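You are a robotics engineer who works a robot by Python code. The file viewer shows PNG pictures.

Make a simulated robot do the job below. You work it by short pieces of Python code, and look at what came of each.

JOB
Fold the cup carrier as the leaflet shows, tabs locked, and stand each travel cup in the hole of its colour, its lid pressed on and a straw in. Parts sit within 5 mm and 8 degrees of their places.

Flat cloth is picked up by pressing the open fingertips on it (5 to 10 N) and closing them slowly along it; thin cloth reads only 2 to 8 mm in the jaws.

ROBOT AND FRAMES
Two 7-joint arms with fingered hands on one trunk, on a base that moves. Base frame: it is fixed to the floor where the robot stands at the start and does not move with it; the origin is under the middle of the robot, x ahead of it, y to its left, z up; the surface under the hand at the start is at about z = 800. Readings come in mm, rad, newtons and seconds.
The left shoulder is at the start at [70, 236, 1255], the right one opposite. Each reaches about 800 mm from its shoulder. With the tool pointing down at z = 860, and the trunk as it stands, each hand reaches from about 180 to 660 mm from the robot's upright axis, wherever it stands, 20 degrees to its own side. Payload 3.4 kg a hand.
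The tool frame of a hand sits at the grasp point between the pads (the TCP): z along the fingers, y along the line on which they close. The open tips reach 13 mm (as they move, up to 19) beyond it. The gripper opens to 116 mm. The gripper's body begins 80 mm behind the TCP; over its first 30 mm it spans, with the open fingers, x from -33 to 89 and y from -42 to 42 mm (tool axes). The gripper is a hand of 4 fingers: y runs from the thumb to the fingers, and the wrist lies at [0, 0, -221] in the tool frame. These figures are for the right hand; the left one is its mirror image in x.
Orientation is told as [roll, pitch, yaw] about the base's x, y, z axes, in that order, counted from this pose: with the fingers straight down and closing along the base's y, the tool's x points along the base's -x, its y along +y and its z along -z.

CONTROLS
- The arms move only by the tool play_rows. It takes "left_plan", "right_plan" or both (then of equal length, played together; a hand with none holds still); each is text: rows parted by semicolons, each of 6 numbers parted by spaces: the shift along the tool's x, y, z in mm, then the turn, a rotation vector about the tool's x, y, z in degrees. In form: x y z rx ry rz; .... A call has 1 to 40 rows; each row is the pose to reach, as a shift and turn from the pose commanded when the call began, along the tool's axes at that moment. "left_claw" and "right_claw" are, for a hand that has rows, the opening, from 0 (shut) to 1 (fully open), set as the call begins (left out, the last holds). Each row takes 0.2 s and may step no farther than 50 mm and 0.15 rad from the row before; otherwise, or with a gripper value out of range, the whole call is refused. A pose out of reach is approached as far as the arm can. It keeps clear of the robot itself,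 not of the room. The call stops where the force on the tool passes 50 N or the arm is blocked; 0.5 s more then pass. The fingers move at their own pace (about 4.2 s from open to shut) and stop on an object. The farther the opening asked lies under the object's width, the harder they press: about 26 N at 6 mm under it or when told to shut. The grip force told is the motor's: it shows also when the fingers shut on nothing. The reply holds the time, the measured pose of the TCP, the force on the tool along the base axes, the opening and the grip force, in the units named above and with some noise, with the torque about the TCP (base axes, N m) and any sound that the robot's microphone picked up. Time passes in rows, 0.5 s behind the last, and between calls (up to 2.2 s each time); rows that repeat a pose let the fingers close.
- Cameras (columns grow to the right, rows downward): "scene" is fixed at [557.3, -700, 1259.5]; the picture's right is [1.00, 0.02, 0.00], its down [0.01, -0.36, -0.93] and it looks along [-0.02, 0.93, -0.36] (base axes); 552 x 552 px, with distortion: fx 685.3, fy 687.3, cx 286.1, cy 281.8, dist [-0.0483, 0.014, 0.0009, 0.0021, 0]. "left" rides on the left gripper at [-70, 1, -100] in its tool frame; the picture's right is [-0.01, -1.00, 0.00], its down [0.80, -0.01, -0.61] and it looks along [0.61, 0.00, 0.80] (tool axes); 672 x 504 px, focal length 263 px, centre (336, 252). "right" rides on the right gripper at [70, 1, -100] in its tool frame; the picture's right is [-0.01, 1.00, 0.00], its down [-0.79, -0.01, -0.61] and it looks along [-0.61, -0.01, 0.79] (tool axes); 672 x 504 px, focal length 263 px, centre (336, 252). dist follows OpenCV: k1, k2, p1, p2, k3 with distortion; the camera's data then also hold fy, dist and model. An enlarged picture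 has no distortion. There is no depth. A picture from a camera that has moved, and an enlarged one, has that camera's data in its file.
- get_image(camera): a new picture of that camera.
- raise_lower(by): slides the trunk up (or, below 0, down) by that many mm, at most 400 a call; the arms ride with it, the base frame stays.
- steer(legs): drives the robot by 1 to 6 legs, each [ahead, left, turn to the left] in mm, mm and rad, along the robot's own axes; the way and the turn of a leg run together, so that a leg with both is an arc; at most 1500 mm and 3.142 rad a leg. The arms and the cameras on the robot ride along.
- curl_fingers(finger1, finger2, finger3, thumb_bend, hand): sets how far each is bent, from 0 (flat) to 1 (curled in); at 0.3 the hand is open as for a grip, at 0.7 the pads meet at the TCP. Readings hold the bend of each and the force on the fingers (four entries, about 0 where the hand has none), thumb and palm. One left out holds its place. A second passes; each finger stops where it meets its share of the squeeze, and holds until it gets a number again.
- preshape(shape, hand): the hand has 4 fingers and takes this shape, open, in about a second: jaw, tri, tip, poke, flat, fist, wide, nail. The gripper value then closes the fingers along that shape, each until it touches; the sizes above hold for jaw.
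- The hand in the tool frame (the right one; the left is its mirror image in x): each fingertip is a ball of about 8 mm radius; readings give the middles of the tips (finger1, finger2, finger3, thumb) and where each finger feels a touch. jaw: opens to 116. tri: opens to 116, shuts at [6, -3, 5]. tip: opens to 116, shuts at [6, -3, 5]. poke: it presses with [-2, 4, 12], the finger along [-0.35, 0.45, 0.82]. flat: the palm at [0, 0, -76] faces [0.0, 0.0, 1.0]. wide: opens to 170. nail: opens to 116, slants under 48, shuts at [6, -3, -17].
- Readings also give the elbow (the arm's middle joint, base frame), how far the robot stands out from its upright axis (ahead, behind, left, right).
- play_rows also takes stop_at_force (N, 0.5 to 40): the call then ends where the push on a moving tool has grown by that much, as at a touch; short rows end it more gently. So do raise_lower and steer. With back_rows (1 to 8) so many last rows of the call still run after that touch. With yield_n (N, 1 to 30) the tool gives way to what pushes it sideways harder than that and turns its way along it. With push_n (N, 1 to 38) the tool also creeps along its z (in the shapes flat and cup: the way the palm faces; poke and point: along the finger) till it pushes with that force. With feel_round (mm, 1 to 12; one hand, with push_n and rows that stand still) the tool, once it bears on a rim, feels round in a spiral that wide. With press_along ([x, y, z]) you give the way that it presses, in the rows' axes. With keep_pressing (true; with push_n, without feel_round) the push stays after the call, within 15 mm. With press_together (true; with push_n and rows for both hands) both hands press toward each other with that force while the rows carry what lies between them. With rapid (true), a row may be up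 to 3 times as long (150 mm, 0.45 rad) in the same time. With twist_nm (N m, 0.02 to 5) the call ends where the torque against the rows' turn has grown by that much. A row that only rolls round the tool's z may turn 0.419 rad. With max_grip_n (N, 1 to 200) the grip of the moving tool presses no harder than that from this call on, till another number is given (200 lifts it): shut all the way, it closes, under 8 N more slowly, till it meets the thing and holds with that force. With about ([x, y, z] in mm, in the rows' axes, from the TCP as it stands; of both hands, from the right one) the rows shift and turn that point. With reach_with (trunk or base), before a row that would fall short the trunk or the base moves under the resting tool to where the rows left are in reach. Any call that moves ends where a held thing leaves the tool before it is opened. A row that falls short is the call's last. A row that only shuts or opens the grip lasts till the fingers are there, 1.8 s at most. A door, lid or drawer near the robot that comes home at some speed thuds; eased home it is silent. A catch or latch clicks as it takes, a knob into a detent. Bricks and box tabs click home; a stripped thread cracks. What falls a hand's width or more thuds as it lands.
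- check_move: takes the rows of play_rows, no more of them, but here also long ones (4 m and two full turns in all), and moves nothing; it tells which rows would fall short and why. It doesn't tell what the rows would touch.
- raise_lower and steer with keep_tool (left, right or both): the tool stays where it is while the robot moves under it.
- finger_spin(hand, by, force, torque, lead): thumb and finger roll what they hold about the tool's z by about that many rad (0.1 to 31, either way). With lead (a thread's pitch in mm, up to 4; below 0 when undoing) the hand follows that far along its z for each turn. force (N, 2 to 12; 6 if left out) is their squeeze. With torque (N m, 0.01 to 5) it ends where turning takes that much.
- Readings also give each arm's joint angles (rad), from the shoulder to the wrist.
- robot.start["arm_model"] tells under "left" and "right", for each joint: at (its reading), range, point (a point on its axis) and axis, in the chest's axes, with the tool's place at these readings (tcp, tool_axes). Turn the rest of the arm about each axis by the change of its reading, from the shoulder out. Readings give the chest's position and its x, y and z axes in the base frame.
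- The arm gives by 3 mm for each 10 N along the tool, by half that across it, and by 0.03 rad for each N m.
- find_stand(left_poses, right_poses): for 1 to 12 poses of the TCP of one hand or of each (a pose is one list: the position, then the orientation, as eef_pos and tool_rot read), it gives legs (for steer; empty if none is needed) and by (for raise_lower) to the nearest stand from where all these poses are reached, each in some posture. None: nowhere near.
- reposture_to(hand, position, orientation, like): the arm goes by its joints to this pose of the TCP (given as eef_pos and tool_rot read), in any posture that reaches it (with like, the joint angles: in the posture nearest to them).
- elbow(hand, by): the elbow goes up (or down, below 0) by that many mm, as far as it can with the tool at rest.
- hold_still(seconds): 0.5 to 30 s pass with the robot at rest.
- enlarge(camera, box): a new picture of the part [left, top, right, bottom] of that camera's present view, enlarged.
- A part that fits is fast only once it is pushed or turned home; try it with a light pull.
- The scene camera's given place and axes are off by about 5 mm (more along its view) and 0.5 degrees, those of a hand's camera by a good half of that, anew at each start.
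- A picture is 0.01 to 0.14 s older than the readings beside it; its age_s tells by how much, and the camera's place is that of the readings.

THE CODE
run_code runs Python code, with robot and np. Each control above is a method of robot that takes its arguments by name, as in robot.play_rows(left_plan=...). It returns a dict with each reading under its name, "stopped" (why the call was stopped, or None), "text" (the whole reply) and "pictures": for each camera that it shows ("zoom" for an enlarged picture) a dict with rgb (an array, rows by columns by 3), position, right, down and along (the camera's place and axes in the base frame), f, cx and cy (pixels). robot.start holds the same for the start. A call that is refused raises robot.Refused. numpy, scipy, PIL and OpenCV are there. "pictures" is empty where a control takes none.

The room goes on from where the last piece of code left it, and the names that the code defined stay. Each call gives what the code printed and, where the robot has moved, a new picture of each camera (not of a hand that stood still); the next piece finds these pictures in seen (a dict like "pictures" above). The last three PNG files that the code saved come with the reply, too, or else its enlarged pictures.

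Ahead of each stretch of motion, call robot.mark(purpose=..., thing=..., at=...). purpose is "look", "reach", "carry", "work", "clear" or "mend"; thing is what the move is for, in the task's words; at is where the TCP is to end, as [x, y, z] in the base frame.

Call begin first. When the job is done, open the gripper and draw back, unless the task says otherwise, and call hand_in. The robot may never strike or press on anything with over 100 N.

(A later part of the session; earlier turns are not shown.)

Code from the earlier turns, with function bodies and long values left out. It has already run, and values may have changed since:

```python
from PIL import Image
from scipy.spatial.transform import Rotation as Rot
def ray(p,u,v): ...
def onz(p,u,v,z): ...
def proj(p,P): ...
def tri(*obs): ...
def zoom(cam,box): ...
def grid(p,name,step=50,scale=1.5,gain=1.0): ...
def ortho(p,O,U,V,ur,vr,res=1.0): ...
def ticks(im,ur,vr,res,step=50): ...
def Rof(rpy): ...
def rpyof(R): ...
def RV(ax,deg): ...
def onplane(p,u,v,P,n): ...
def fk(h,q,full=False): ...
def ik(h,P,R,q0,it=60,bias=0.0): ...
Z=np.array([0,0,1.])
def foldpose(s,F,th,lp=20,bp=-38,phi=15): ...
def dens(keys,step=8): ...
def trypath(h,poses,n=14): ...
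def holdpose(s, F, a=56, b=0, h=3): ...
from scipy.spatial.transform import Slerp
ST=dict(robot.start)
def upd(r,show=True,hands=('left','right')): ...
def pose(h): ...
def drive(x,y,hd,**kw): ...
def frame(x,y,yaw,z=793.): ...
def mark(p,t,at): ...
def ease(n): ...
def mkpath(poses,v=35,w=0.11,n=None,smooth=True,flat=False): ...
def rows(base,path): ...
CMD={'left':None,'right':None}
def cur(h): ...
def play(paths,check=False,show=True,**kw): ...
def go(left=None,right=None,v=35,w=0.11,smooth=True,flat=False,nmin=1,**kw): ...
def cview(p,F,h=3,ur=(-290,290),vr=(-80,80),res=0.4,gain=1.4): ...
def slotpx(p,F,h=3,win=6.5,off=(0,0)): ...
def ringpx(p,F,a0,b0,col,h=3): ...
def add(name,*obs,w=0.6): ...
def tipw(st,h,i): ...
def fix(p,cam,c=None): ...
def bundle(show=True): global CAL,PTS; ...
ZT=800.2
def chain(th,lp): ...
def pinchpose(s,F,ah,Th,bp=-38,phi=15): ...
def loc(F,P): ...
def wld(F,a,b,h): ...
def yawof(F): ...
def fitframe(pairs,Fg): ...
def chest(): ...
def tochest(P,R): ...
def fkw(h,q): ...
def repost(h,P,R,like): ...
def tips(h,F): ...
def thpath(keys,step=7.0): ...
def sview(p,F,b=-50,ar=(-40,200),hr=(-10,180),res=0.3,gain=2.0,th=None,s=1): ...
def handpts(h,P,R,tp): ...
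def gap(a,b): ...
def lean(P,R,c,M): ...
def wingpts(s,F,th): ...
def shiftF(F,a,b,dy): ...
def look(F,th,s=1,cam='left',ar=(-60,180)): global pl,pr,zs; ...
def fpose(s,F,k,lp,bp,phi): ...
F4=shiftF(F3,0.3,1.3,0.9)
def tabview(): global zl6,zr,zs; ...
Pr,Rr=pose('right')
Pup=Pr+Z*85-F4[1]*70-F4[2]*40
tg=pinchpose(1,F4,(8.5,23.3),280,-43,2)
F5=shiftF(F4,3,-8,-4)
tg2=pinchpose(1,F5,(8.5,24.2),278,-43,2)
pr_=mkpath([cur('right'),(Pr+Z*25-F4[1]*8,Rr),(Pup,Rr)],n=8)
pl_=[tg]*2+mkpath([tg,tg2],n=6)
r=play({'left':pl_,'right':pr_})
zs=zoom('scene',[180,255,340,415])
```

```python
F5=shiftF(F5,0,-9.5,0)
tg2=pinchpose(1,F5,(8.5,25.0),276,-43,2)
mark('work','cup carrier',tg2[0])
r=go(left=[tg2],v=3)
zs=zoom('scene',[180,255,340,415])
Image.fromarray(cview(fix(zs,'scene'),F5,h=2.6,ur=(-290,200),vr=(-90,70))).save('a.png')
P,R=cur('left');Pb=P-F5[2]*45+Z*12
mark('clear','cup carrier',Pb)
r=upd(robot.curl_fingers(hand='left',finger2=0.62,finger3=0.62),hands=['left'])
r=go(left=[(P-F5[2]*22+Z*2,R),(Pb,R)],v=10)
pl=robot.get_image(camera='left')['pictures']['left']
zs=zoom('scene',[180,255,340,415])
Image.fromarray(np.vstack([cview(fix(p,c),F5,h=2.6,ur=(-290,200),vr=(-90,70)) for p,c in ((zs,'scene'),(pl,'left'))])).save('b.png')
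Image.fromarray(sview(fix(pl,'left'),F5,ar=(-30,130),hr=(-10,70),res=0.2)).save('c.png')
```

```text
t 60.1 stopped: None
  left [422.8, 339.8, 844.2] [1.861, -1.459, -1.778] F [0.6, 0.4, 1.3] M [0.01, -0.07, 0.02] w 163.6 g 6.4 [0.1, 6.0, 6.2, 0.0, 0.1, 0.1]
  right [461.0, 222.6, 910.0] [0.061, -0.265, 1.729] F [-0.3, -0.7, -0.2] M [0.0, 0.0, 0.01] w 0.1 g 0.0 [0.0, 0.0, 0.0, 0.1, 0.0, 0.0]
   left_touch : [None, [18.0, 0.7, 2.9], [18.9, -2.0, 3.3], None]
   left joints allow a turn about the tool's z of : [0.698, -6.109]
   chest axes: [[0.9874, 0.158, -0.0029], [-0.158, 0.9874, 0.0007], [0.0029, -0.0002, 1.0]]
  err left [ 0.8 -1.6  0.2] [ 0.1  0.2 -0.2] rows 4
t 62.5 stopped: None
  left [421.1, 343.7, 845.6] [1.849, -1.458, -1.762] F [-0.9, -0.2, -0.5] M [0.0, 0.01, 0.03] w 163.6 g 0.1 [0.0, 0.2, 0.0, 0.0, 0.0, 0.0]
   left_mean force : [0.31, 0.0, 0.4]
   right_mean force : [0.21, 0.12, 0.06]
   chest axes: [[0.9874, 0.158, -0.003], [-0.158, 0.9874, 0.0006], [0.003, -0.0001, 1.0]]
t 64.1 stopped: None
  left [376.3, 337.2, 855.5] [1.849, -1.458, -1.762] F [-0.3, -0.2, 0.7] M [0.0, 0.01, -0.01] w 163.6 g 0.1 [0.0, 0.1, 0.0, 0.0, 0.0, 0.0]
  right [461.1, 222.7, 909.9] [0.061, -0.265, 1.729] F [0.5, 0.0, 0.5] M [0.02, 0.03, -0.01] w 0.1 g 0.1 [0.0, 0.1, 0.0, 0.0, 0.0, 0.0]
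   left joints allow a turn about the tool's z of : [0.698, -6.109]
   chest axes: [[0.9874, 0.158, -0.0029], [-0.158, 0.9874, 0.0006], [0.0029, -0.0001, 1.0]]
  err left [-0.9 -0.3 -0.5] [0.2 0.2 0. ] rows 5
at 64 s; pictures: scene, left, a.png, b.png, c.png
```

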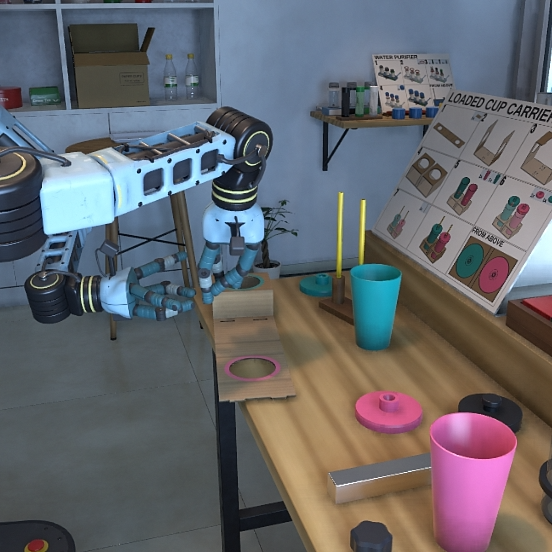

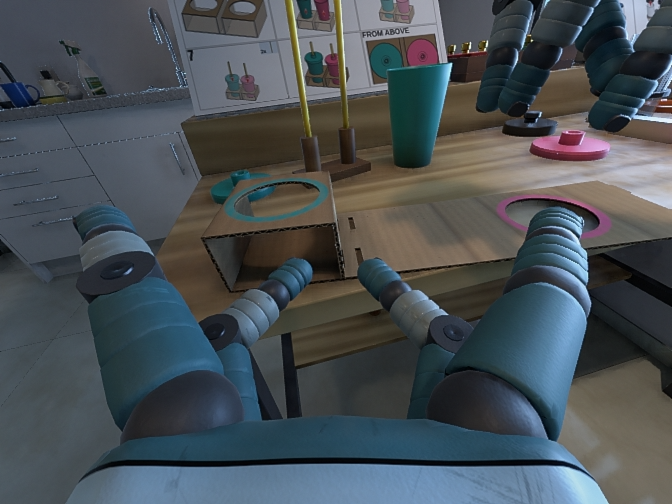

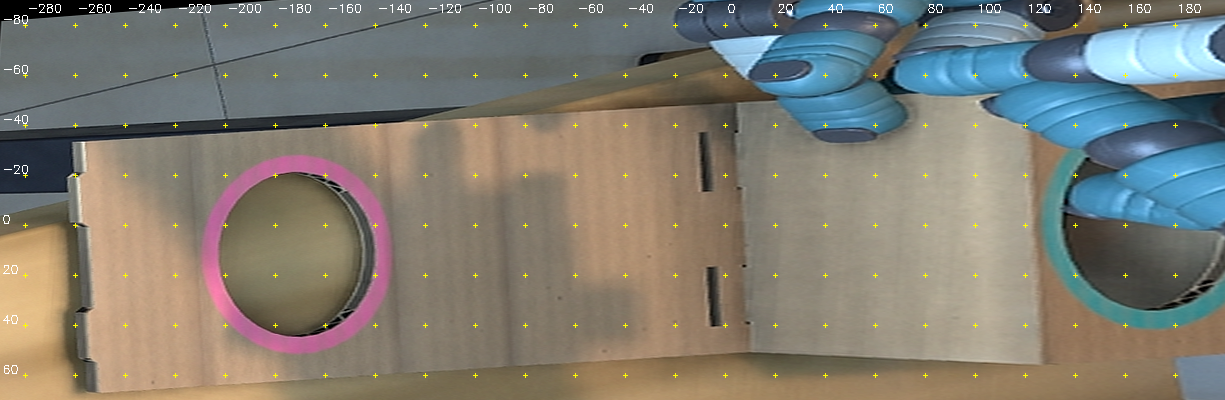

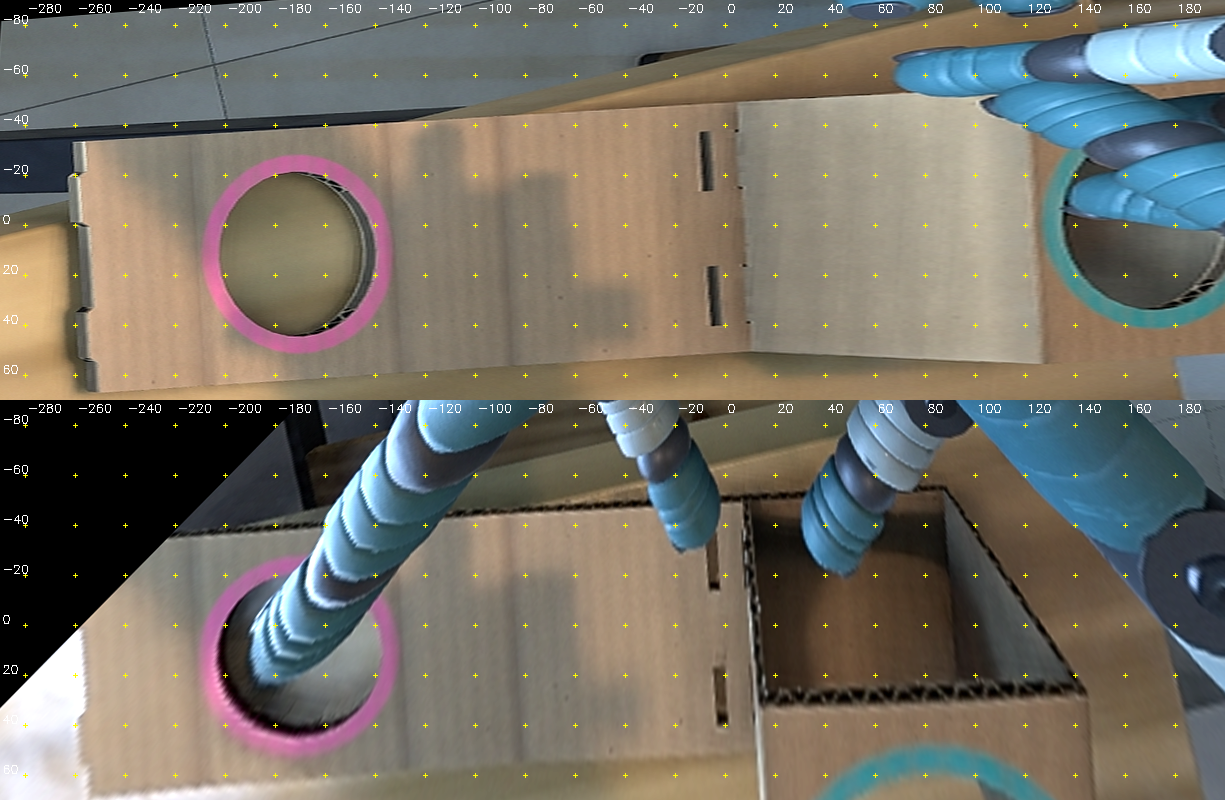

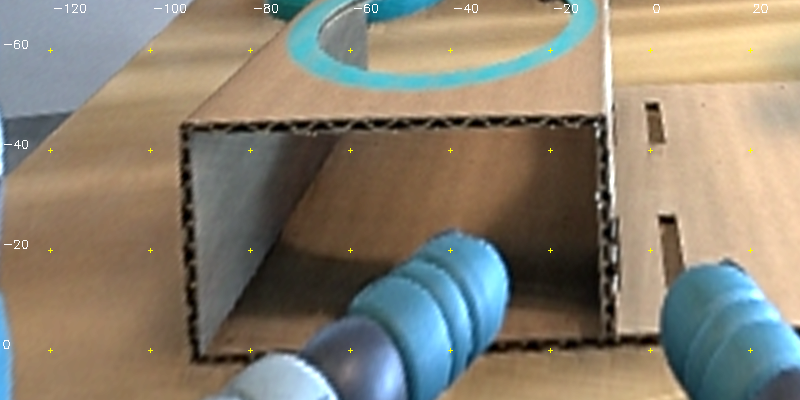

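```python
F6=shiftF(F5,1.0,1.0,3.4)
def handpts(h,P,R,tp):
    m=1 if h=='right' else -1;pts=[]
    for t,sy in zip(tp,(1,1,-1,-1)):
        t=np.array(t,float);b=np.array([t[0],sy*26,-80.]);d=t-b;L=np.linalg.norm(d)
        n=np.array([0,d[2],-d[1]])/L*sy;k=b+d/2+n*np.sqrt(max(48.5**2-L*L/4,0))
        for u in np.linspace(0,1,7): pts+=[np.r_[b+(k-b)*u,10.5],np.r_[k+(t-k)*u,9.5-1.5*u]]
    for x in (-18,0,18):
        for y in (-27,-9,9,27):
            for z in (-90,-108): pts.append([x,y,z,16])
    for z in (-135,-150,-165,-190): pts.append([0,0,z,35])
    pts+= [[0,0,-221,45],[m*70,0,-100,20],[m*50,0,-115,12],[-m*42,0,-95,14],[-m*42,0,-115,14]]
    pts=np.array(pts,float);return P+pts[:,:3]@R.T,pts[:,3]
flatL=[[-18.8,28.5,14.3],[19,11,13],[18.8,-12.5,13],[-18.5,18.5,-1]]
Rl=RV(F6[1],5)@RV(F6[2],-15)@holdpose(-1,F6)[1]
Pl=wld(F6,56,-40,48.2+9)-Rl@np.array(flatL[0])
HL=handpts('left',Pl,Rl,flatL)
G2=dict(lp=23,bp=-42,phi=17)
tipsR=[[19,90,-9],[-19,7.2,2.8],[-19,-7.2,2.8],[19,-90,-9]]
def ypose(F,ah,Th,bp,phi,psi):
    P,R=pinchpose(-1,F,ah,Th,bp,phi);return lean(P,R,wld(F,-ah[0],bp,ah[1]),RV(Z,psi))
K=[(0,0,0,0),(12,24,4,3),(55,32,8,10),(84,42,18,25),(80,52,55,32),(76,58,112,28)]
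pathR=[fpose(-1,F6,t,**G2) for t in thpath(K)]
endR=mkpath([pathR[-1],ypose(F6,(20,68),272,-42,14,6),ypose(F6,(13,48),270,-42,8,16),ypose(F6,(11,33),268,-42,5,20),ypose(F6,(11,24),268,-42,5,20)],v=7,w=.07)
print(len(pathR),np.array([gap(handpts('right',*p,tipsR),HL) for p in pathR+endR]))
print('wing',np.array([gap(wingpts(-1,F6,t[:3]),HL) for t in thpath(K)]))
TB=wingpts(1,F6,(88,92,88))
print('tealbox',np.array([gap(handpts('right',*p,tipsR),TB) for p in pathR+endR]))
print('low',np.array([(lambda l:(l[0][:56,2]-l[1][:56]).min()-ZT)(handpts('right',*p,tipsR)) for p in pathR+endR]))
# postures
Pg2,Rg2=fpose(-1,F6,np.zeros(4),**G2);Ppre2=Pg2-Rg2[:,2]*50
qr,e=ik('right',*tochest(Ppre2,Rg2),[-0.3,0.45,-0.2,1.7,0.16,0.3,0.2]);print(np.round(qr,2).tolist(),e)
def jpath(h,q1,tp,F,n=9):
    q0=np.array(ST[h+'_joint angles'])
    for t in np.linspace(0,1,n):
        P,T,pts=fkw(h,q0+(q1-q0)*t);l=handpts(h,P,T,tp);Lc=np.array([loc(F,p) for p in l[0]])
        print(loc(F,P),'min',(Lc-l[1][:,None]).min(0),'max',(Lc+l[1][:,None]).max(0),'box',round(gap(l,TB)))
jpath('right',qr,ST['right_fingertips'],F6)
for s0 in ([1.24,0.21,-1.28,0.81,1.45,-1.42,-2.6],[1.3,0.1,-1.6,0.8,-1.7,1.35,0.6]):
    ql,e=ik('left',*tochest(Pl+Z*30,Rl),s0);print(np.round(ql,2).tolist(),e,ST['left_joint angles']);jpath('left',ql,ST['left_fingertips'],F6)
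```

```text
50 [212.6 208.7 204.2 198.9 192.7 185.8 178.2 170.2 162.  154.  146.5 138.6 129.3 119.  107.9  96.6  85.7  75.4  66.4  59.3  54.3  50.7  48.7  48.1  49.   42.9
  39.6  36.8  35.2  35.   35.1  35.2  32.7  28.8  25.4  22.3  20.2  19.   17.8  13.7  12.   12.8  15.6  17.1  15.5  12.    9.    6.9   4.7   3.4   3.2   4.
   6.3  11.   17.2  22.7  25.3  27.7  28.9  29.4]
wing [116.8 116.8 116.8 116.8 116.8 116.8 116.8 116.8 116.8 116.8 116.8 116.8 116.8 116.8 116.8 116.8 116.8 116.8 116.8 116.8 116.8 102.4  86.6  71.2  57.4  46.
  38.1  33.8  32.6  30.6  26.7  22.7  19.1  16.   14.7  13.7  12.8  12.4  13.   13.6  14.9  16.4  17.9  20.   22.5  25.2  28.   30.5  32.9  34.9]
tealbox [202.9 202.9 200.5 195.5 189.9 183.6 176.8 169.6 162.2 155.  148.2 141.1 132.9 123.7 113.7 102.9  91.7  80.5  69.6  59.6  50.9  42.6  35.7  31.2  30.   31.3
  34.   37.7  42.1  39.9  37.6  36.3  36.2  37.4  39.5  42.   43.4  44.8  46.   46.9  44.2  40.7  37.4  34.4  31.5  29.1  27.3  25.7  24.5  23.6  21.9  18.5
  13.9   9.2   3.7   1.9   1.    0.7   0.4   0. ]
low [-94.3 -91.1 -87.  -81.9 -75.8 -68.7 -60.5 -51.4 -41.7 -31.7 -21.9 -10.9   2.5  17.8  34.8  52.7  71.   88.8  90.2  83.3  76.   67.8  59.   50.3  42.2  35.3
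  29.8  26.1  24.   23.2  23.3  24.8  27.8  32.1  37.4  43.   48.5  54.2  52.6  50.9  49.6  48.8  48.3  48.1  48.2  48.4  48.9  49.4  48.2  46.9  45.3  42.6
  38.9  34.7  30.4  25.7  19.7  14.2   8.8   5.4]
[-0.47, 0.51, -0.11, 1.77, 0.19, 0.34, 0.22] 0.00018645322061243172
[-117.2  -28.8  110.5] min [-230.8  -78.8   86.8] max [-87.3  29.8 368.4] box 109
[-86.3  -7.9  63.5] min [-217.8  -76.4   37.1] max [-53.6  33.5 310.5] box 62
[-68.7   9.3  29.7] min [-221.8  -98.8    4.3] max [-36.5  44.5 256.8] box 44
[-68.5  21.4   6.8] min [-231.5 -127.1  -13.2] max [-32.   55.1 207.4] box 38
[-86.7  25.2  -7.7] min [-246.6 -161.2  -20.5] max [-42.5  58.  162.3] box 49
[-120.2   16.9  -15.4] min [-266.4 -201.3  -34.6] max [-74.5  47.1 122.3] box 81
[-162.2   -6.5  -16.5] min [-290.3 -247.3  -40.1] max [-120.1   22.2   88.6] box 126
[-203.9  -45.5  -10.8] min [-317.2 -298.7  -44.9] max [-150.   -18.7   62.6] box 174
[-236.7  -98.1    1.2] min [-346.3 -354.5  -43.8] max [-179.   -72.    53.5] box 218
[1.34, 0.17, -1.25, 0.94, 1.48, -1.55, -2.41] 4.04658600451498e-05 [0.761, 0.298, -1.789, 1.686, -0.902, -1.543, -2.971]
[  8.3 -94.8  56.9] min [ -88.8 -360.3   -2.5] max [105.1 -81.3 143.3] box 31
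[ 47.5 -43.6  32.2] min [ -49.7 -305.9   -9.5] max [144.2 -30.9 135.9] box 0
[86.  -8.6 14.1] min [ -19.9 -253.5  -13.3] max [180.5  24.3 132.8] box -8
[116.5  10.7   2.1] min [ -14.1 -204.4  -25.5] max [205.5  63.9 159.2] box -11
[133.1  16.9  -2.9] min [  -5.3 -159.7  -29.6] max [213.   88.2 193.1] box -15
[132.4  13.9   1.2] min [   6.1 -120.2  -22.8] max [199.9  99.2 231.4] box -8
[114.2   6.2  17.8] min [ 20.  -86.3  -1.5] max [176.2 100.4 272.9] box -6
[81.8 -2.5 50.8] min [ 25.8 -98.3  38. ] max [170.8  95.1 316.5] box -5
[ 41.5 -10.  103.3] min [  11.6 -108.3   90.6] max [155.   86.2 361. ] box 45
[1.42, 0.19, -1.41, 0.94, -1.51, 1.47, 0.73] 7.620323688511981e-05 [0.761, 0.298, -1.789, 1.686, -0.902, -1.543, -2.971]
[  8.3 -94.8  56.9] min [ -88.8 -360.3   -2.5] max [105.1 -81.3 143.3] box 31
[-54.8 -56.7  81. ] min [-133.7 -307.2   16.5] max [ 69.  -24.  159.6] box 15
[-106.2  -35.7   96.1] min [-156.9 -255.7   36. ] max [ 72.9  19.2 167.7] box 32
[-139.1  -25.2   98.5] min [-169.  -206.9   32.2] max [ 79.3  32.1 187.4] box 49
[-148.4  -18.5   90.2] min [-175.3 -161.9    7. ] max [ 88.   20.  187.3] box 51
[-131.8  -12.    78. ] min [-162.8 -121.7   -7.3] max [ 99.   44.3 223.6] box 47
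[-90.7  -5.9  71. ] min [-125.5  -87.1    4.1] max [112.1  68.1 266.4] box 14
[-30.1  -3.7  77.4] min [-63.6 -85.   45.5] max [127.1  91.4 312.5] box 18
[ 41.5 -10.  103.3] min [  11.6 -108.3   90.6] max [155.   86.2 361. ] box 45
at 64 s; pictures: none, as the robot has not moved
```

```python
def simq(h,path):
    q=np.array(ST[h+'_joint angles']);out=[]
    for P,R in path:
        q,e=ik(h,*tochest(P,R),q,25,0.03);out.append(np.r_[q,e])
    return np.array(out)
Rl=RV(F6[1],7)@RV(F6[2],-18)@holdpose(-1,F6)[1]
Pl=wld(F6,57,-40,48.2+9)-Rl@np.array(flatL[0])
q0=np.array(ST['right_joint angles'])
Rm=lambda t:Rot.from_matrix(fkw('right',q0+(qr-q0)*t)[1]).as_matrix()
WR=[(wld(F6,-135,-50,105),Rm(.25)),(wld(F6,-170,-80,80),Rm(.5)),(wld(F6,-205,-98,40),Rm(.75)),(Ppre2,Rg2)]
P,R=cur('left');sl=Slerp([0,1],Rot.from_matrix([R,Rl]))
WL=[(wld(F6,30,-80,105),sl(.2).as_matrix()),(wld(F6,45,-40,135),sl(.6).as_matrix()),(Pl+Z*32,Rl)]
with np.printoptions(precision=2):
    print(simq('right',mkpath([cur('right')]+WR))[::3]);print(simq('left',mkpath([cur('left')]+WL))[::3])
a=mkpath([cur('left')]+WL,n=24);b=mkpath([cur('right')]+WR,n=24)
print(np.array([gap(handpts('left',*x,ST['left_fingertips']),handpts('right',*y,ST['right_fingertips'])) for x,y in zip(a,b)]))
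print(np.array([gap(handpts('left',*x,ST['left_fingertips']),TB) for x in a]))
print(np.array([gap(handpts('right',*x,ST['right_fingertips']),wingpts(-1,F6,(0,0,0))) for x in b]))
r=go(left=WL,right=WR,check=True)
```

```text
[[ 1.28  0.59 -1.21  1.33  1.54 -1.57 -2.41  0.  ]
 [ 1.22  0.71 -1.17  1.48  1.56 -1.44 -2.21  0.  ]
 [ 1.11  0.88 -1.13  1.69  1.53 -1.24 -1.92  0.  ]
 [ 0.96  1.07 -1.09  1.9   1.45 -0.95 -1.56  0.  ]
 [ 0.77  1.26 -1.07  2.07  1.28 -0.58 -1.11  0.  ]
 [ 0.41  1.36 -0.93  2.17  0.54 -0.29 -0.17  0.  ]
 [-0.33  1.1  -0.31  2.15 -0.19 -0.21  0.52  0.  ]
 [-0.5   0.69 -0.11  2.03 -0.32 -0.    0.56  0.  ]
 [-0.49  0.45 -0.04  1.85 -0.29  0.25  0.57  0.  ]]
[[ 0.77  0.31 -1.77  1.71 -0.86 -1.55 -2.97  0.  ]
 [ 0.81  0.3  -1.66  1.84 -0.64 -1.66 -2.98  0.  ]
 [ 0.84  0.25 -1.47  1.9  -0.34 -1.79 -2.95  0.  ]
 [ 0.89  0.17 -1.22  1.83  0.01 -1.89 -2.87  0.  ]
 [ 0.96  0.1  -0.99  1.63  0.33 -1.94 -2.76  0.  ]
 [ 1.02  0.05 -0.83  1.39  0.6  -1.92 -2.64  0.  ]
 [ 1.07  0.03 -0.73  1.14  0.8  -1.86 -2.56  0.  ]
 [ 1.11  0.03 -0.69  0.95  0.95 -1.79 -2.53  0.  ]]
[ 56.7  50.9  43.7  37.4  35.2  39.5  49.7  65.2  85.4  96.8 111.4 128.2 139.6 154.2 171.  181.2 190.2 198.3 207.  215.9 224.4 232.1 238.7 243.7]
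[27.7 27.7 27.8 29.7 33.9 38.7 43.  46.9 50.  53.2 56.4 59.4 61.9 63.6 64.7 65.3 65.2 64.4 63.  61.  57.2 53.3 49.9 47.3]
[88.4 87.9 87.2 86.4 85.4 84.4 83.4 82.4 82.3 81.8 81.  76.9 70.6 64.  56.7 49.2 42.  35.5 29.8 25.2 22.4 21.5 21.8 22.8]
every row is in reach
left fingertips at the last pose, as now bent (base frame): [[362.0, 390.0, 920.0], [437.0, 360.0, 910.0], [476.0, 365.0, 904.0], [537.0, 415.0, 896.0]]
right fingertips at the last pose, as now bent (base frame): [[412.0, 115.0, 827.0], [429.0, 81.0, 807.0], [429.0, 81.0, 785.0], [398.0, 108.0, 818.0]]
at 64 s; pictures: scene
```

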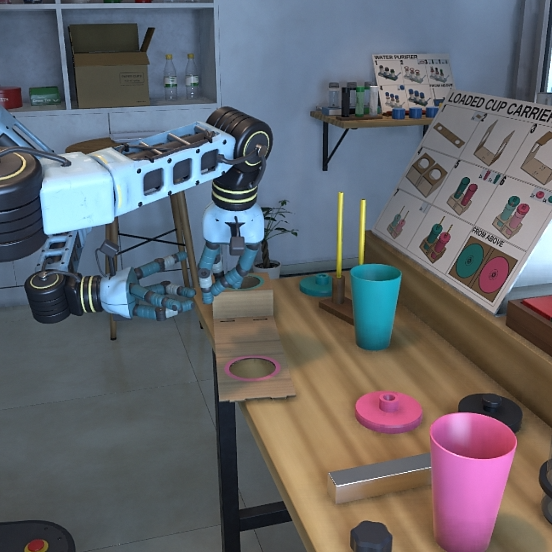

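```python
CMD['right']=None
mark('reach','cup carrier',Pg2)
r=go(left=WL,right=WR,left_claw=0.3,w=0.12)
print(r['left_joint angles'],r['right_joint angles'])
r=upd(robot.preshape(shape='flat',hand='left'),False)
r=upd(robot.curl_fingers(hand='right',finger1=0.03,thumb_bend=0.03,finger2=0.6,finger3=0.6))
print(r['left_fingertips'],r['right_fingertips']);print(tips('left',F6),tips('right',F6))
```

```text
t 70.1 stopped: None
  left [452.5, 381.9, 906.5] [0.128, 0.31, 1.762] F [-0.5, -0.3, 0.6] M [-0.01, -0.02, 0.0] w 34.8 g 0.0 [0.0, 0.1, 0.1, 0.1, 0.1, 0.0]
  right [406.7, 91.1, 800.8] [1.573, 0.001, -1.127] F [0.7, 0.0, -0.2] M [-0.04, -0.01, -0.04] w 0.1 g 0.0 [0.0, 0.1, 0.0, 0.1, 0.0, 0.0]
   left joints allow a turn about the tool's z of : [0.524, -5.76]
   right joints allow a turn about the tool's z of : [3.491, -4.189]
   chest axes: [[0.9874, 0.158, -0.0022], [-0.158, 0.9874, 0.0008], [0.0023, -0.0005, 1.0]]
  err left [-1.6  0.1  1.3] [ 0.1 -0.   0.2] rows 27
  err right [-1.  -0.5 -0.7] [ 0.1 -0.1 -0. ] rows 27
[1.162, 0.079, -0.827, 0.93, 1.133, -1.728, -2.471] [-0.487, 0.429, -0.038, 1.778, -0.099, 0.351, 0.45]
t 72.5 stopped: None
  left [452.5, 381.9, 906.6] [0.128, 0.31, 1.762] F [-0.2, 0.5, -0.3] M [-0.01, 0.0, -0.01] w 0.0 g 0.2 [0.0, 0.1, 0.1, 0.1, 0.1, 0.0]
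  right [406.6, 90.7, 799.9] [1.573, 0.001, -1.127] F [0.4, -0.5, 0.3] M [-0.02, 0.0, 0.01] w 132.0 g 0.1 [0.0, 0.0, 0.0, 0.1, 0.0, 0.0]
   left_mean force : [0.21, 0.3, -0.06]
   right_mean force : [0.3, 0.11, 0.06]
   chest axes: [[0.9874, 0.158, -0.0022], [-0.158, 0.9874, 0.0008], [0.0023, -0.0004, 1.0]]
[[-18.9, 25.0, 15.6], [18.4, 9.9, 13.1], [18.8, -10.0, 13.3], [-18.8, 14.6, 1.0]] [[18.7, 81.6, -3.5], [-19.1, 31.9, 12.0], [-19.0, -33.2, 9.5], [18.8, -65.9, 7.4]]
[[ 56.9 -38.3  88.9]
 [ 22.3 -21.5 100.8]
 [ 21.9  -1.7  98.4]
 [ 61.4 -26.3 101.5]] [[-220.7 -108.2   81.3]
 [-252.2  -82.2   31.6]
 [-252.8  -84.5  -33.5]
 [-217.2  -97.5  -66.2]]
at 72 s; pictures: scene, right, left
```

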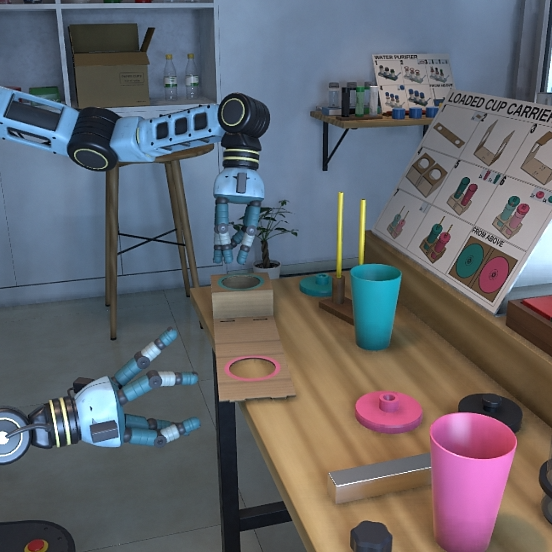

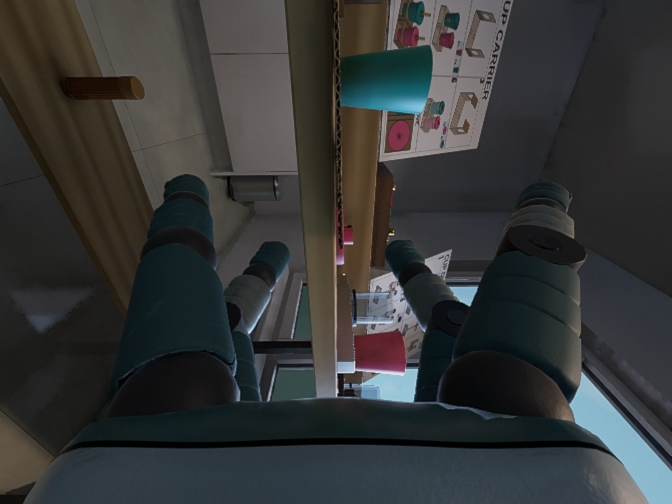

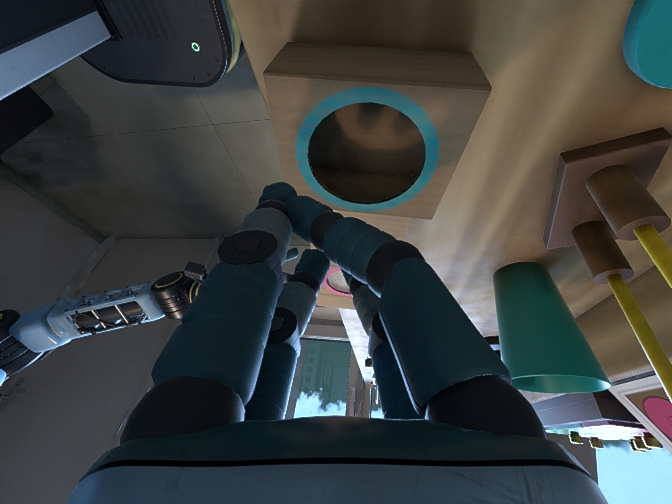

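```python
S9=dict(seen)
px,rp=ringpx(fix(S9['left'],'left'),F6,49,0,'teal',48.2);print(rp)
zs=zoom('scene',[180,255,340,415]);px,rp=ringpx(fix(zs,'scene'),F6,-175,0,'pink',2.6);print(rp)
px,rp=ringpx(fix(zs,'scene'),F6,49,0,'teal',48.2);print(rp)
print(loc(F6,onplane(fix(S9['right'],'right'),339.5,248,wld(F6,0,-50,0),F6[2])))
mark('reach','cup carrier',Pl)
r=go(left=[(Pl+Z*3,Rl)],right=[(Pg2-Rg2[:,2]*0.5+Z*0.6,Rg2)],v=8)
print(tips('left',F6),tips('right',F6),r['right_fingertips'])
mark('work','cup carrier',Pl)
r=play({'left':[cur('left')]*6},push_n=11,keep_pressing=True,press_along=list(Rl.T@(-Z)))
print(tips('left',F6),tips('right',F6))
zs=zoom('scene',[150,255,320,425])
Image.fromarray(cview(fix(zs,'scene'),F6,h=2.6,ur=(-290,200),vr=(-90,70))).save('a.png')
Image.fromarray(zs['rgb']).save('b.png')
```

```text
[43.8 -5.9 40. ]
[-172.5    0.2   35.6]
[51.1 -0.2 36.2]
[-258.2  -50.     3.4]
t 74.5 stopped: None
  left [453.1, 381.2, 875.6] [0.128, 0.31, 1.762] F [0.1, 0.2, 0.7] M [-0.01, 0.01, 0.02] w 0.0 g 0.0 [0.0, 0.0, 0.0, 0.0, 0.0, 0.1]
  right [450.6, 110.0, 802.3] [1.573, -0.001, -1.127] F [-0.5, 0.3, -0.2] M [0.03, -0.03, 0.0] w 164.3 g 0.1 [0.0, 0.0, 0.0, 0.0, 0.0, 0.1]
   left joints allow a turn about the tool's z of : [0.524, -5.76]
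   right joints allow a turn about the tool's z of : [3.491, -4.189]
   chest axes: [[0.9874, 0.158, -0.0024], [-0.158, 0.9874, 0.0008], [0.0025, -0.0004, 1.0]]
  err left [-1.  -0.6 -0.6] [ 0.1 -0.   0.2] rows 7
  err right [-1.7 -2.9  0.2] [ 0.  -0.1 -0. ] rows 7
[[ 56.7 -40.7  61.2]
 [ 21.5 -21.   69.8]
 [ 21.1  -1.2  67.4]
 [ 61.6 -30.3  73.5]] [[-209.4  -67.4   91.5]
 [-240.9  -42.3   25.3]
 [-241.8  -42.4  -20.7]
 [-210.1  -66.1  -88. ]] [[18.9, 89.4, -9.2], [-18.5, 23.2, 5.5], [-19.3, -22.8, 5.0], [18.0, -90.1, -8.6]]
t 76.4 stopped: None
  left [452.0, 381.1, 871.3] [0.139, 0.305, 1.764] F [-2.3, -0.9, 12.0] M [0.13, 0.46, 0.08] w 0.0 g 0.1 [17.7, 0.1, 0.0, 0.1, 0.0, 0.1]
  right [450.8, 110.5, 803.0] [1.573, -0.001, -1.127] F [0.3, 0.1, -0.7] M [-0.01, -0.02, -0.01] w 164.3 g 0.1 [0.0, 0.0, 0.0, 0.1, 0.0, 0.0]
   left_mean force : [0.04, -0.34, 8.34]
   left_still pressing with : 11
   left_touch : [[-21.7, 28.9, 12.3], None, None, None]
   right_mean force : [0.13, 0.04, -0.04]
   left joints allow a turn about the tool's z of : [0.524, -5.76]
   chest axes: [[0.9874, 0.158, -0.0006], [-0.158, 0.9874, 0.001], [0.0007, -0.0009, 1.0]]
  err left [-2.1 -0.7 -4.9] [0.3 0.6 0.1] rows 6
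[[ 56.9 -41.1  56.5]
 [ 21.6 -22.2  65.6]
 [ 21.2  -2.5  62.9]
 [ 61.6 -30.6  70. ]] [[-208.9  -67.1   92.2]
 [-240.4  -42.    26. ]
 [-241.3  -42.1  -20. ]
 [-209.7  -65.8  -87.3]]
at 76 s; pictures: scene, right, left, a.png, b.png
```

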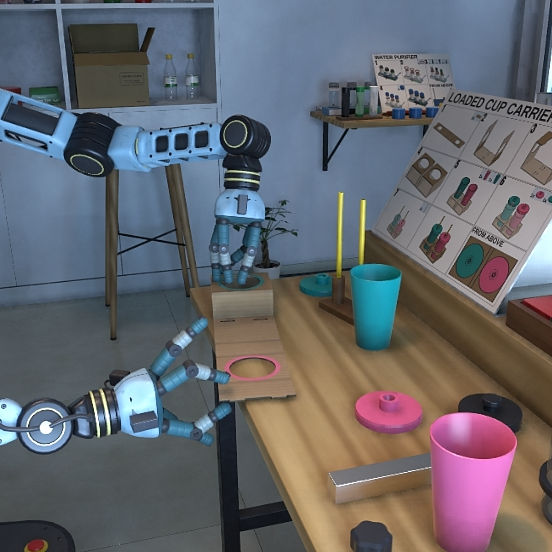

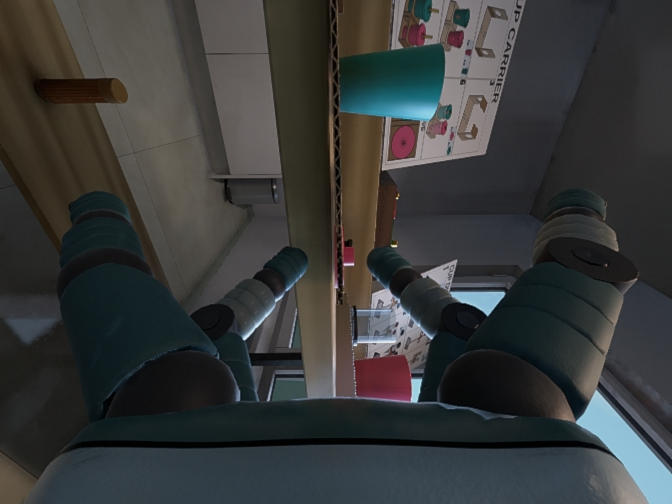

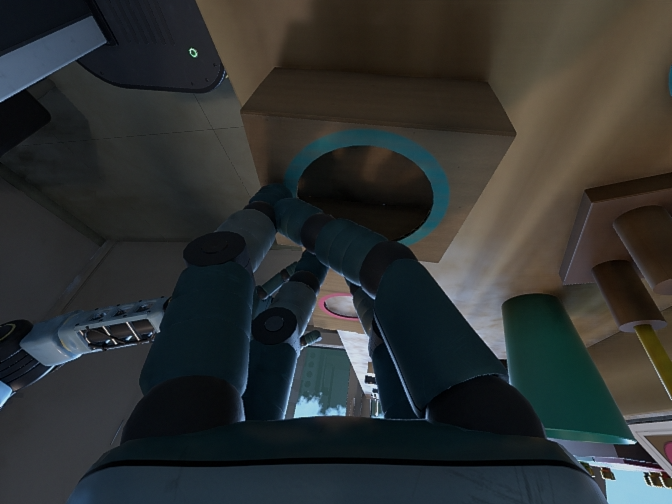

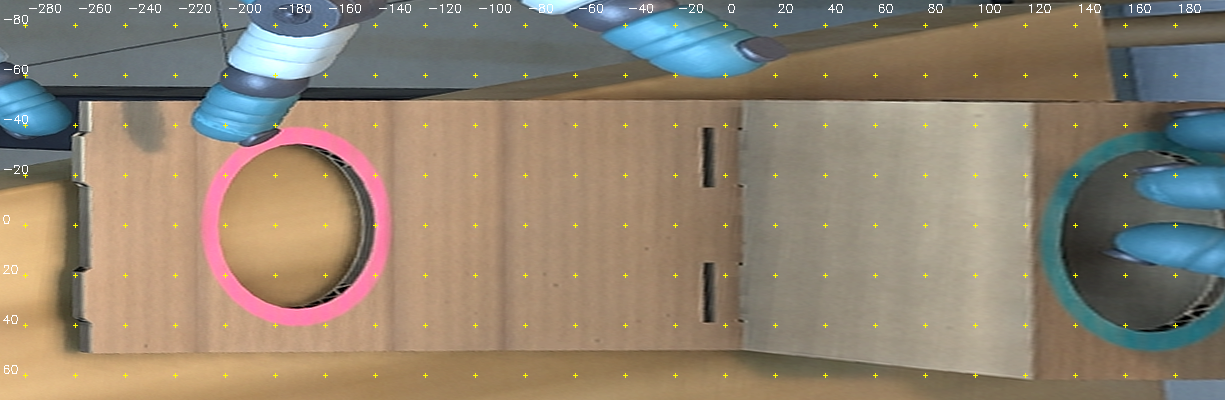

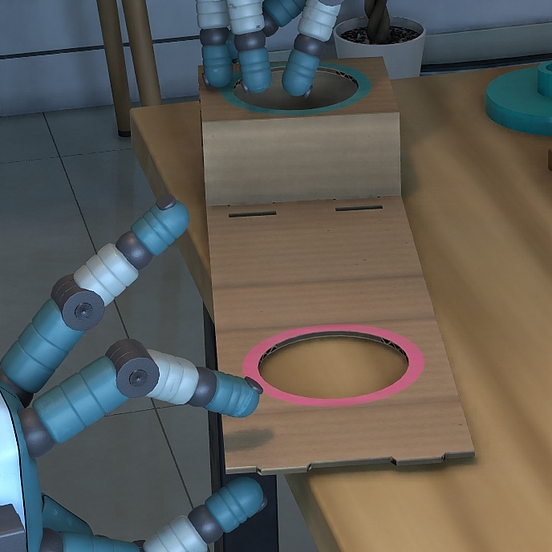

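```python
print(loc(F6,onplane(fix(seen['right'],'right'),340,305,wld(F6,0,-50,0),F6[2])))
P,R=cur('right');tg=(P+F6[2]*2.0+F6[1]*0.8,R)
mark('reach','cup carrier',tg[0])
r=go(right=[tg],show=False);print(r['right_ft_force'],tips('right',F6))
r=upd(robot.curl_fingers(hand='right',finger2=0.75,finger3=0.75));print(r['right_fingertips'])
print(tips('right',F6))
pr=robot.get_image(camera='right')['pictures']['right']
zs=zoom('scene',[150,255,320,425])
Image.fromarray(cview(fix(zs,'scene'),F6,h=2.6,ur=(-290,200),vr=(-90,70))).save('a.png')
Image.fromarray(np.hstack([zs['rgb'][48:],pr['rgb']])).save('b.png')
```

```text
[-259.6  -50.     3.7]
[-1.0, -0.3, 1.0] [[-208.3  -65.2   91.7]
 [-239.8  -40.1   25.5]
 [-240.7  -40.2  -20.5]
 [-209.   -63.9  -87.8]]
t 78.7 stopped: None
  left [451.6, 381.1, 871.6] [0.141, 0.305, 1.764] F [-3.2, -0.9, 11.0] M [0.09, 0.49, 0.05] w 0.0 g 0.0 [16.6, 0.0, 0.0, 0.0, 0.1, 0.1]
  right [452.6, 111.4, 802.7] [1.573, -0.001, -1.127] F [0.1, 0.0, 0.0] M [0.03, 0.0, -0.01] w 164.3 g 6.5 [0.0, 6.7, 6.9, 0.1, 0.1, 0.0]
   left_mean force : [-2.18, -0.63, 11.76]
   left_still pressing with : 11
   left_touch : [[-22.0, 29.2, 14.8], None, None, None]
   right_mean force : [0.03, -0.18, 0.14]
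   right_touch : [None, [-18.9, 1.2, 1.4], [-18.1, -2.1, 1.7], None]
   chest axes: [[0.9874, 0.158, -0.0003], [-0.158, 0.9874, 0.0009], [0.0005, -0.0008, 1.0]]
[[18.9, 89.4, -9.2], [-19.9, 6.8, 1.7], [-19.7, -6.6, 2.5], [18.0, -90.1, -8.6]]
[[-208.3  -65.2   91.9]
 [-242.3  -43.3    9.3]
 [-241.8  -42.5   -4.1]
 [-209.   -63.9  -87.6]]
at 79 s; pictures: scene, a.png, b.png
```

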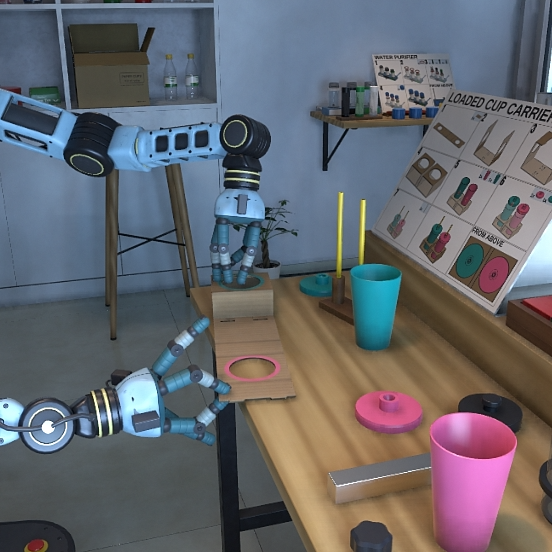

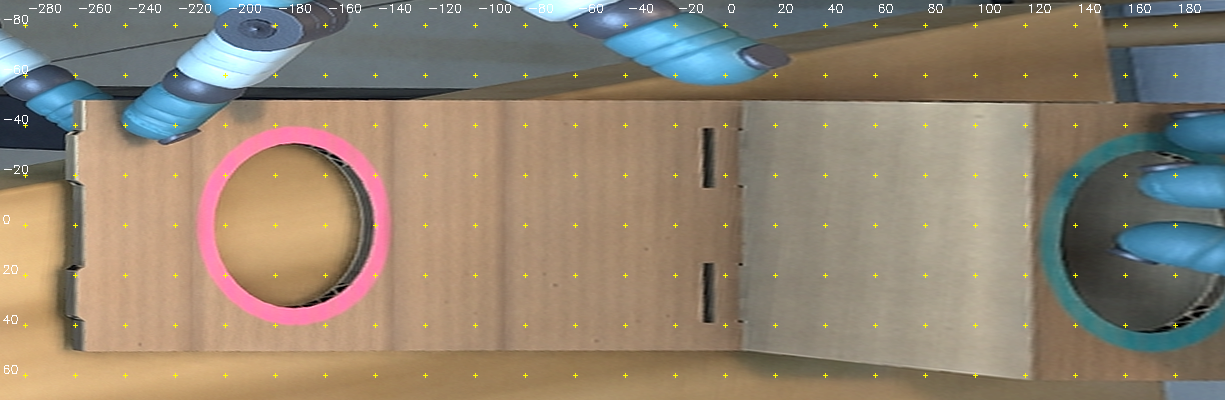

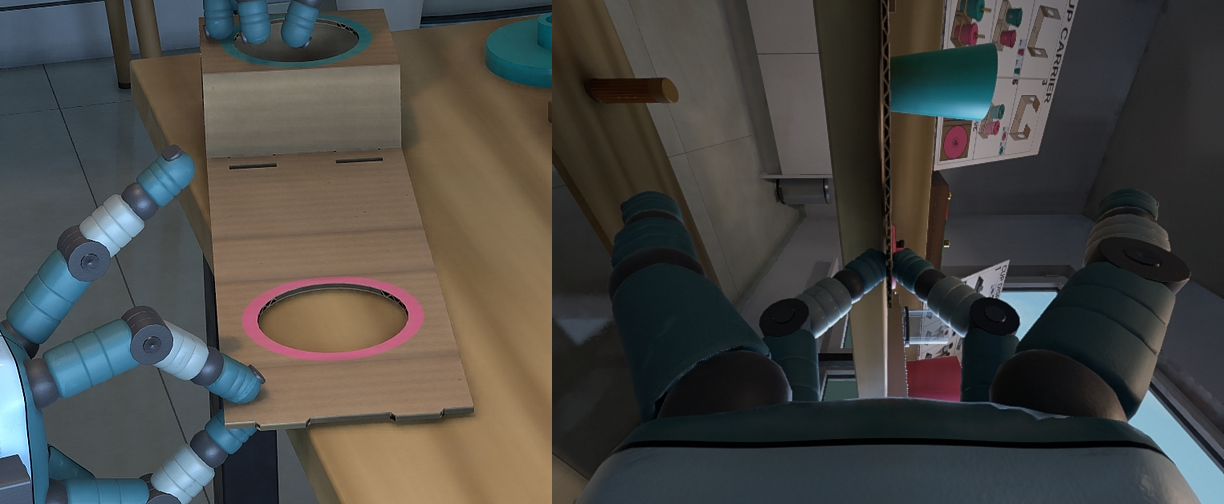

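```python
G2=dict(lp=25.0,bp=-41.5,phi=17)
HL=handpts('left',*pose('left'),ST['left_fingertips']);tipsR=ST['right_fingertips']
K1=[(0,0,0,0),(12,25,4,3),(55,33,8,10),(88,38,16,24)]
K2=[(88,38,16,24),(81,50,55,31),(76,58,113,28)]
p1=[fpose(-1,F6,t,**G2) for t in thpath(K1)]
T2=thpath(K2);p2=[fpose(-1,F6,t,lp=25,bp=-41.5,phi=17+5*u) for t,u in zip(T2,ease(len(T2)))]
g1=np.array([gap(handpts('right',*p,tipsR),HL) for p in p1+p2]);print(g1)
allp=p1+p2
rc=play({'right':allp[::2]+[allp[-1]]+endR[1::2]},check=True)
if 'every row' in rc['text'] and g1[:len(p1)].min()>8:
    mark('work','cup carrier',p1[-1][0])
    r=play({'right':p1})
    print(tips('right',F6),tips('left',F6))
    look(F6,K1[-1][:3],s=-1,cam='right',ar=(-180,60))
```

```text
[215.9 211.3 205.4 198.3 190.2 181.  171.2 161.2 151.8 142.6 131.9 119.8 106.9  93.9  81.7  70.9  62.4  56.1  51.7  49.   47.5  47.5  48.6  44.2  40.9  38.8
  36.3  34.4  32.7  33.2  33.9  34.5  34.8  34.3  30.4  26.4  22.7  20.3  19.5  16.1  17.4  18.2  14.9   9.6   6.1   5.2]
every row is in reach
right fingertips at the last pose, as now bent (base frame): [[458.0, 236.0, 858.0], [432.0, 316.0, 824.0], [425.0, 328.0, 824.0], [373.0, 393.0, 864.0]]
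t 85.1 stopped: None
  left [453.7, 382.1, 873.6] [0.139, 0.304, 1.762] F [-0.5, 1.7, 11.2] M [0.16, 0.41, -0.05] w 0.0 g 0.1 [16.7, 0.1, 0.0, 0.0, 0.0, 0.0]
  right [424.8, 294.0, 925.1] [-1.501, -0.234, 1.411] F [-0.2, -2.2, -1.5] M [0.06, 0.0, 0.0] w 164.2 g 8.7 [0.1, 9.4, 8.9, 0.0, 0.1, 0.0]
   left_still pressing with : 11
   left_touch : [[-22.2, 28.7, 15.4], None, None, None]
   right_touch : [None, [-16.8, 2.1, 3.5], [-21.0, -3.1, 2.3], None]
   right joints allow a turn about the tool's z of : [4.712, -2.793]
   chest axes: [[0.9874, 0.158, -0.0016], [-0.158, 0.9874, 0.0001], [0.0016, 0.0002, 1.0]]
  err right [-1.6  0.5  0.7] [ 0.  -0.2 -0.2] rows 29
[[-32.3 -65.3  34.4]
 [-20.2 -43.5 122. ]
 [-24.4 -43.5 136.7]
 [-75.  -65.1 208.7]] [[ 57.6 -37.9  58.3]
 [ 22.4 -20.4  67.8]
 [ 21.9  -0.7  65.1]
 [ 63.1 -28.2  71.8]]
at 85 s; pictures: scene, right, a.png, c.png
```

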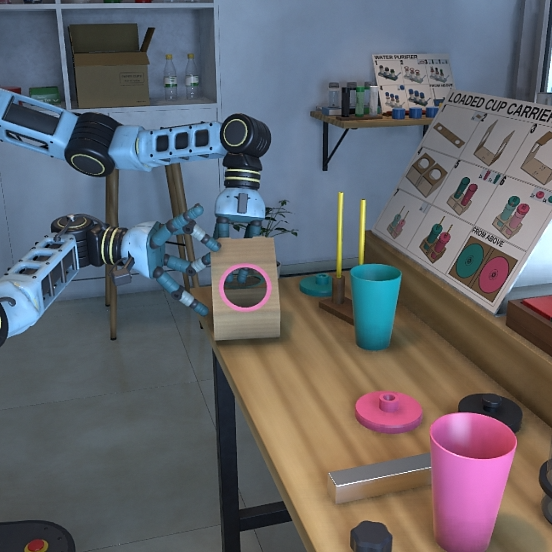

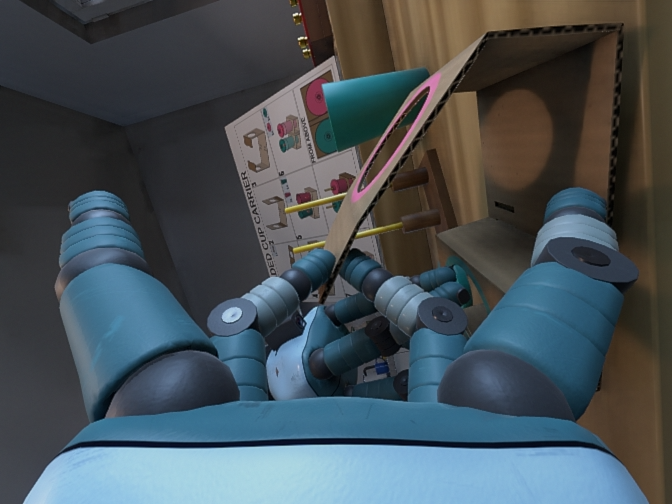

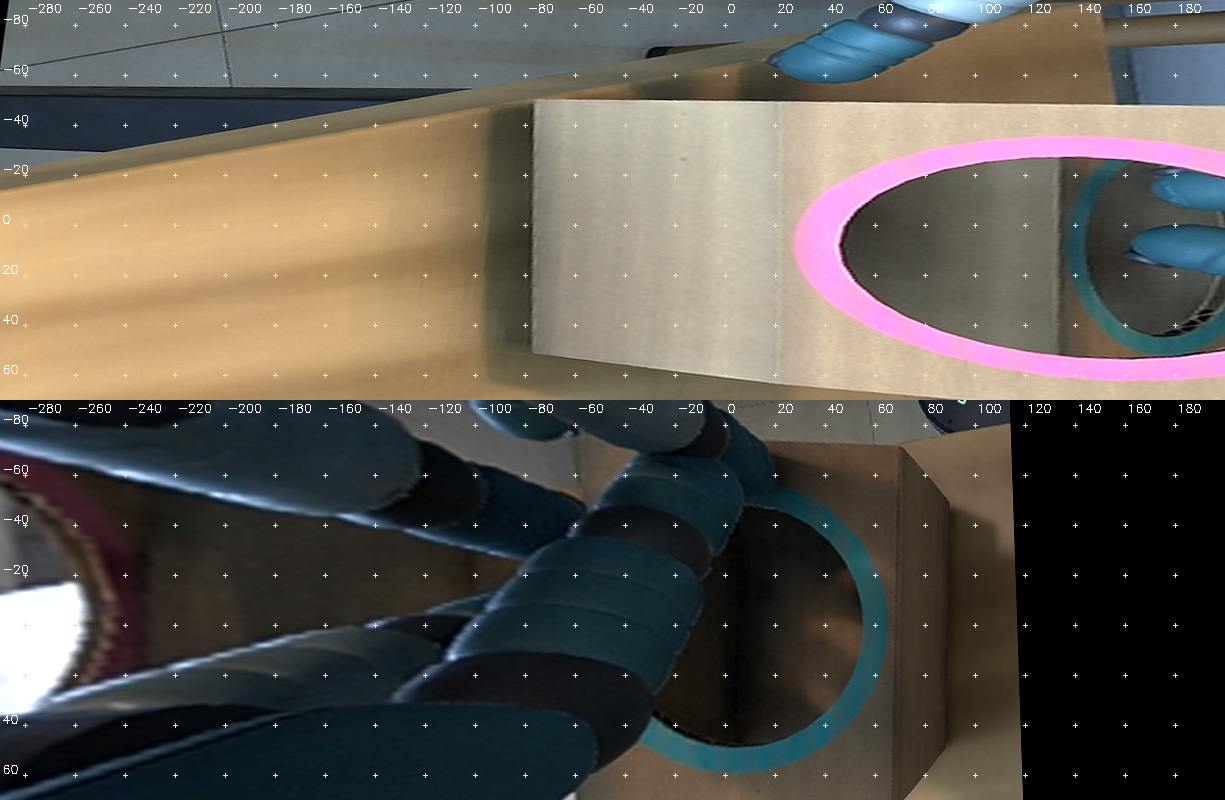

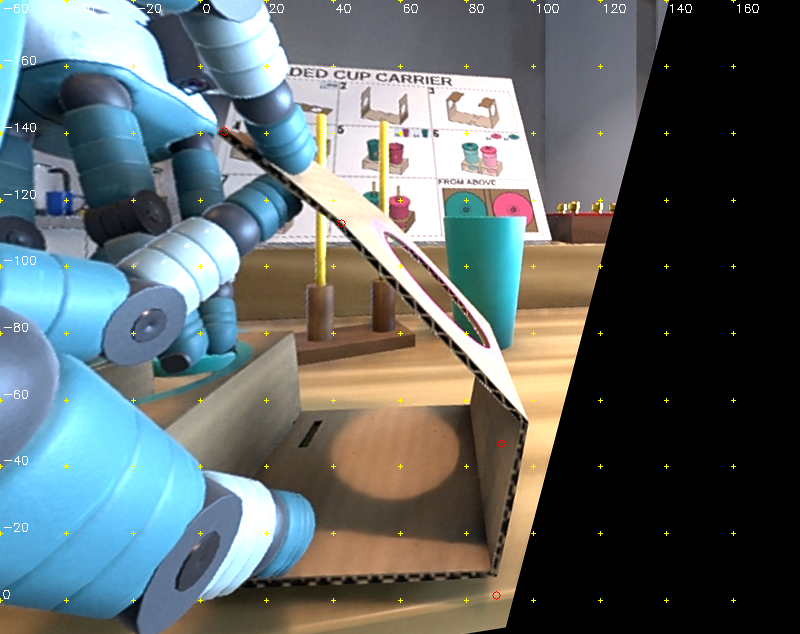

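```python
T2=thpath([(88,38,16,24),(77,54,52,31),(74,60,114,27)])
p2=[]
for t,u in zip(T2,ease(len(T2))):
    c=chain(t[:3],25);p2.append(ypose(F6,c[3],c[4]+t[3],-41.5,17+3*u,8*u**3))
HL=handpts('left',*pose('left'),ST['left_fingertips'])
print(np.array([gap(handpts('right',*p,tipsR),HL) for p in p2]))
mark('work','cup carrier',p2[-1][0])
r=play({'right':p2})
print(tips('right',F6),tips('left',F6))
look(F6,(74,60,114),s=-1,cam='right',ar=(-160,80))
```

```text
[35.2 36.  36.8 37.7 37.7 34.8 31.5 28.2 25.9 24.8 22.7 21.9 23.6 24.2 21.3 18.6 18.5 19.4]
t 89.4 stopped: None
  left [451.9, 381.7, 871.6] [0.141, 0.309, 1.766] F [-0.6, -1.9, 11.3] M [0.09, 0.45, 0.08] w 0.0 g 0.2 [17.0, 0.0, 0.0, 0.0, 0.1, 0.1]
  right [422.9, 299.4, 898.2] [2.9, 1.212, 0.058] F [-0.2, 1.8, -1.0] M [0.18, 0.01, -0.06] w 164.2 g 12.1 [0.1, 14.0, 9.5, 0.0, 0.1, 0.0]
   left_still pressing with : 11
   left_touch : [[-23.1, 28.2, 14.4], None, None, None]
   right_touch : [None, [-17.2, 0.8, 3.7], [-19.5, -3.0, 1.9], None]
   right joints allow a turn about the tool's z of : [5.585, -0.349]
   chest axes: [[0.9874, 0.1581, -0.0014], [-0.1581, 0.9874, 0.0004], [0.0014, -0.0002, 1.0]]
  err right [-1.9  1.6  0.4] [ 0.2  0.  -0.2] rows 18
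[[-122.5  -55.3  120.1]
 [ -39.3  -43.    81.1]
 [ -25.1  -44.1   81.2]
 [  54.8  -78.9  104.4]] [[ 57.3 -39.8  56.3]
 [ 22.2 -22.2  66. ]
 [ 21.8  -2.5  63.2]
 [ 63.  -28.7  68.8]]
at 89 s; pictures: scene, right, a.png, c.png
```

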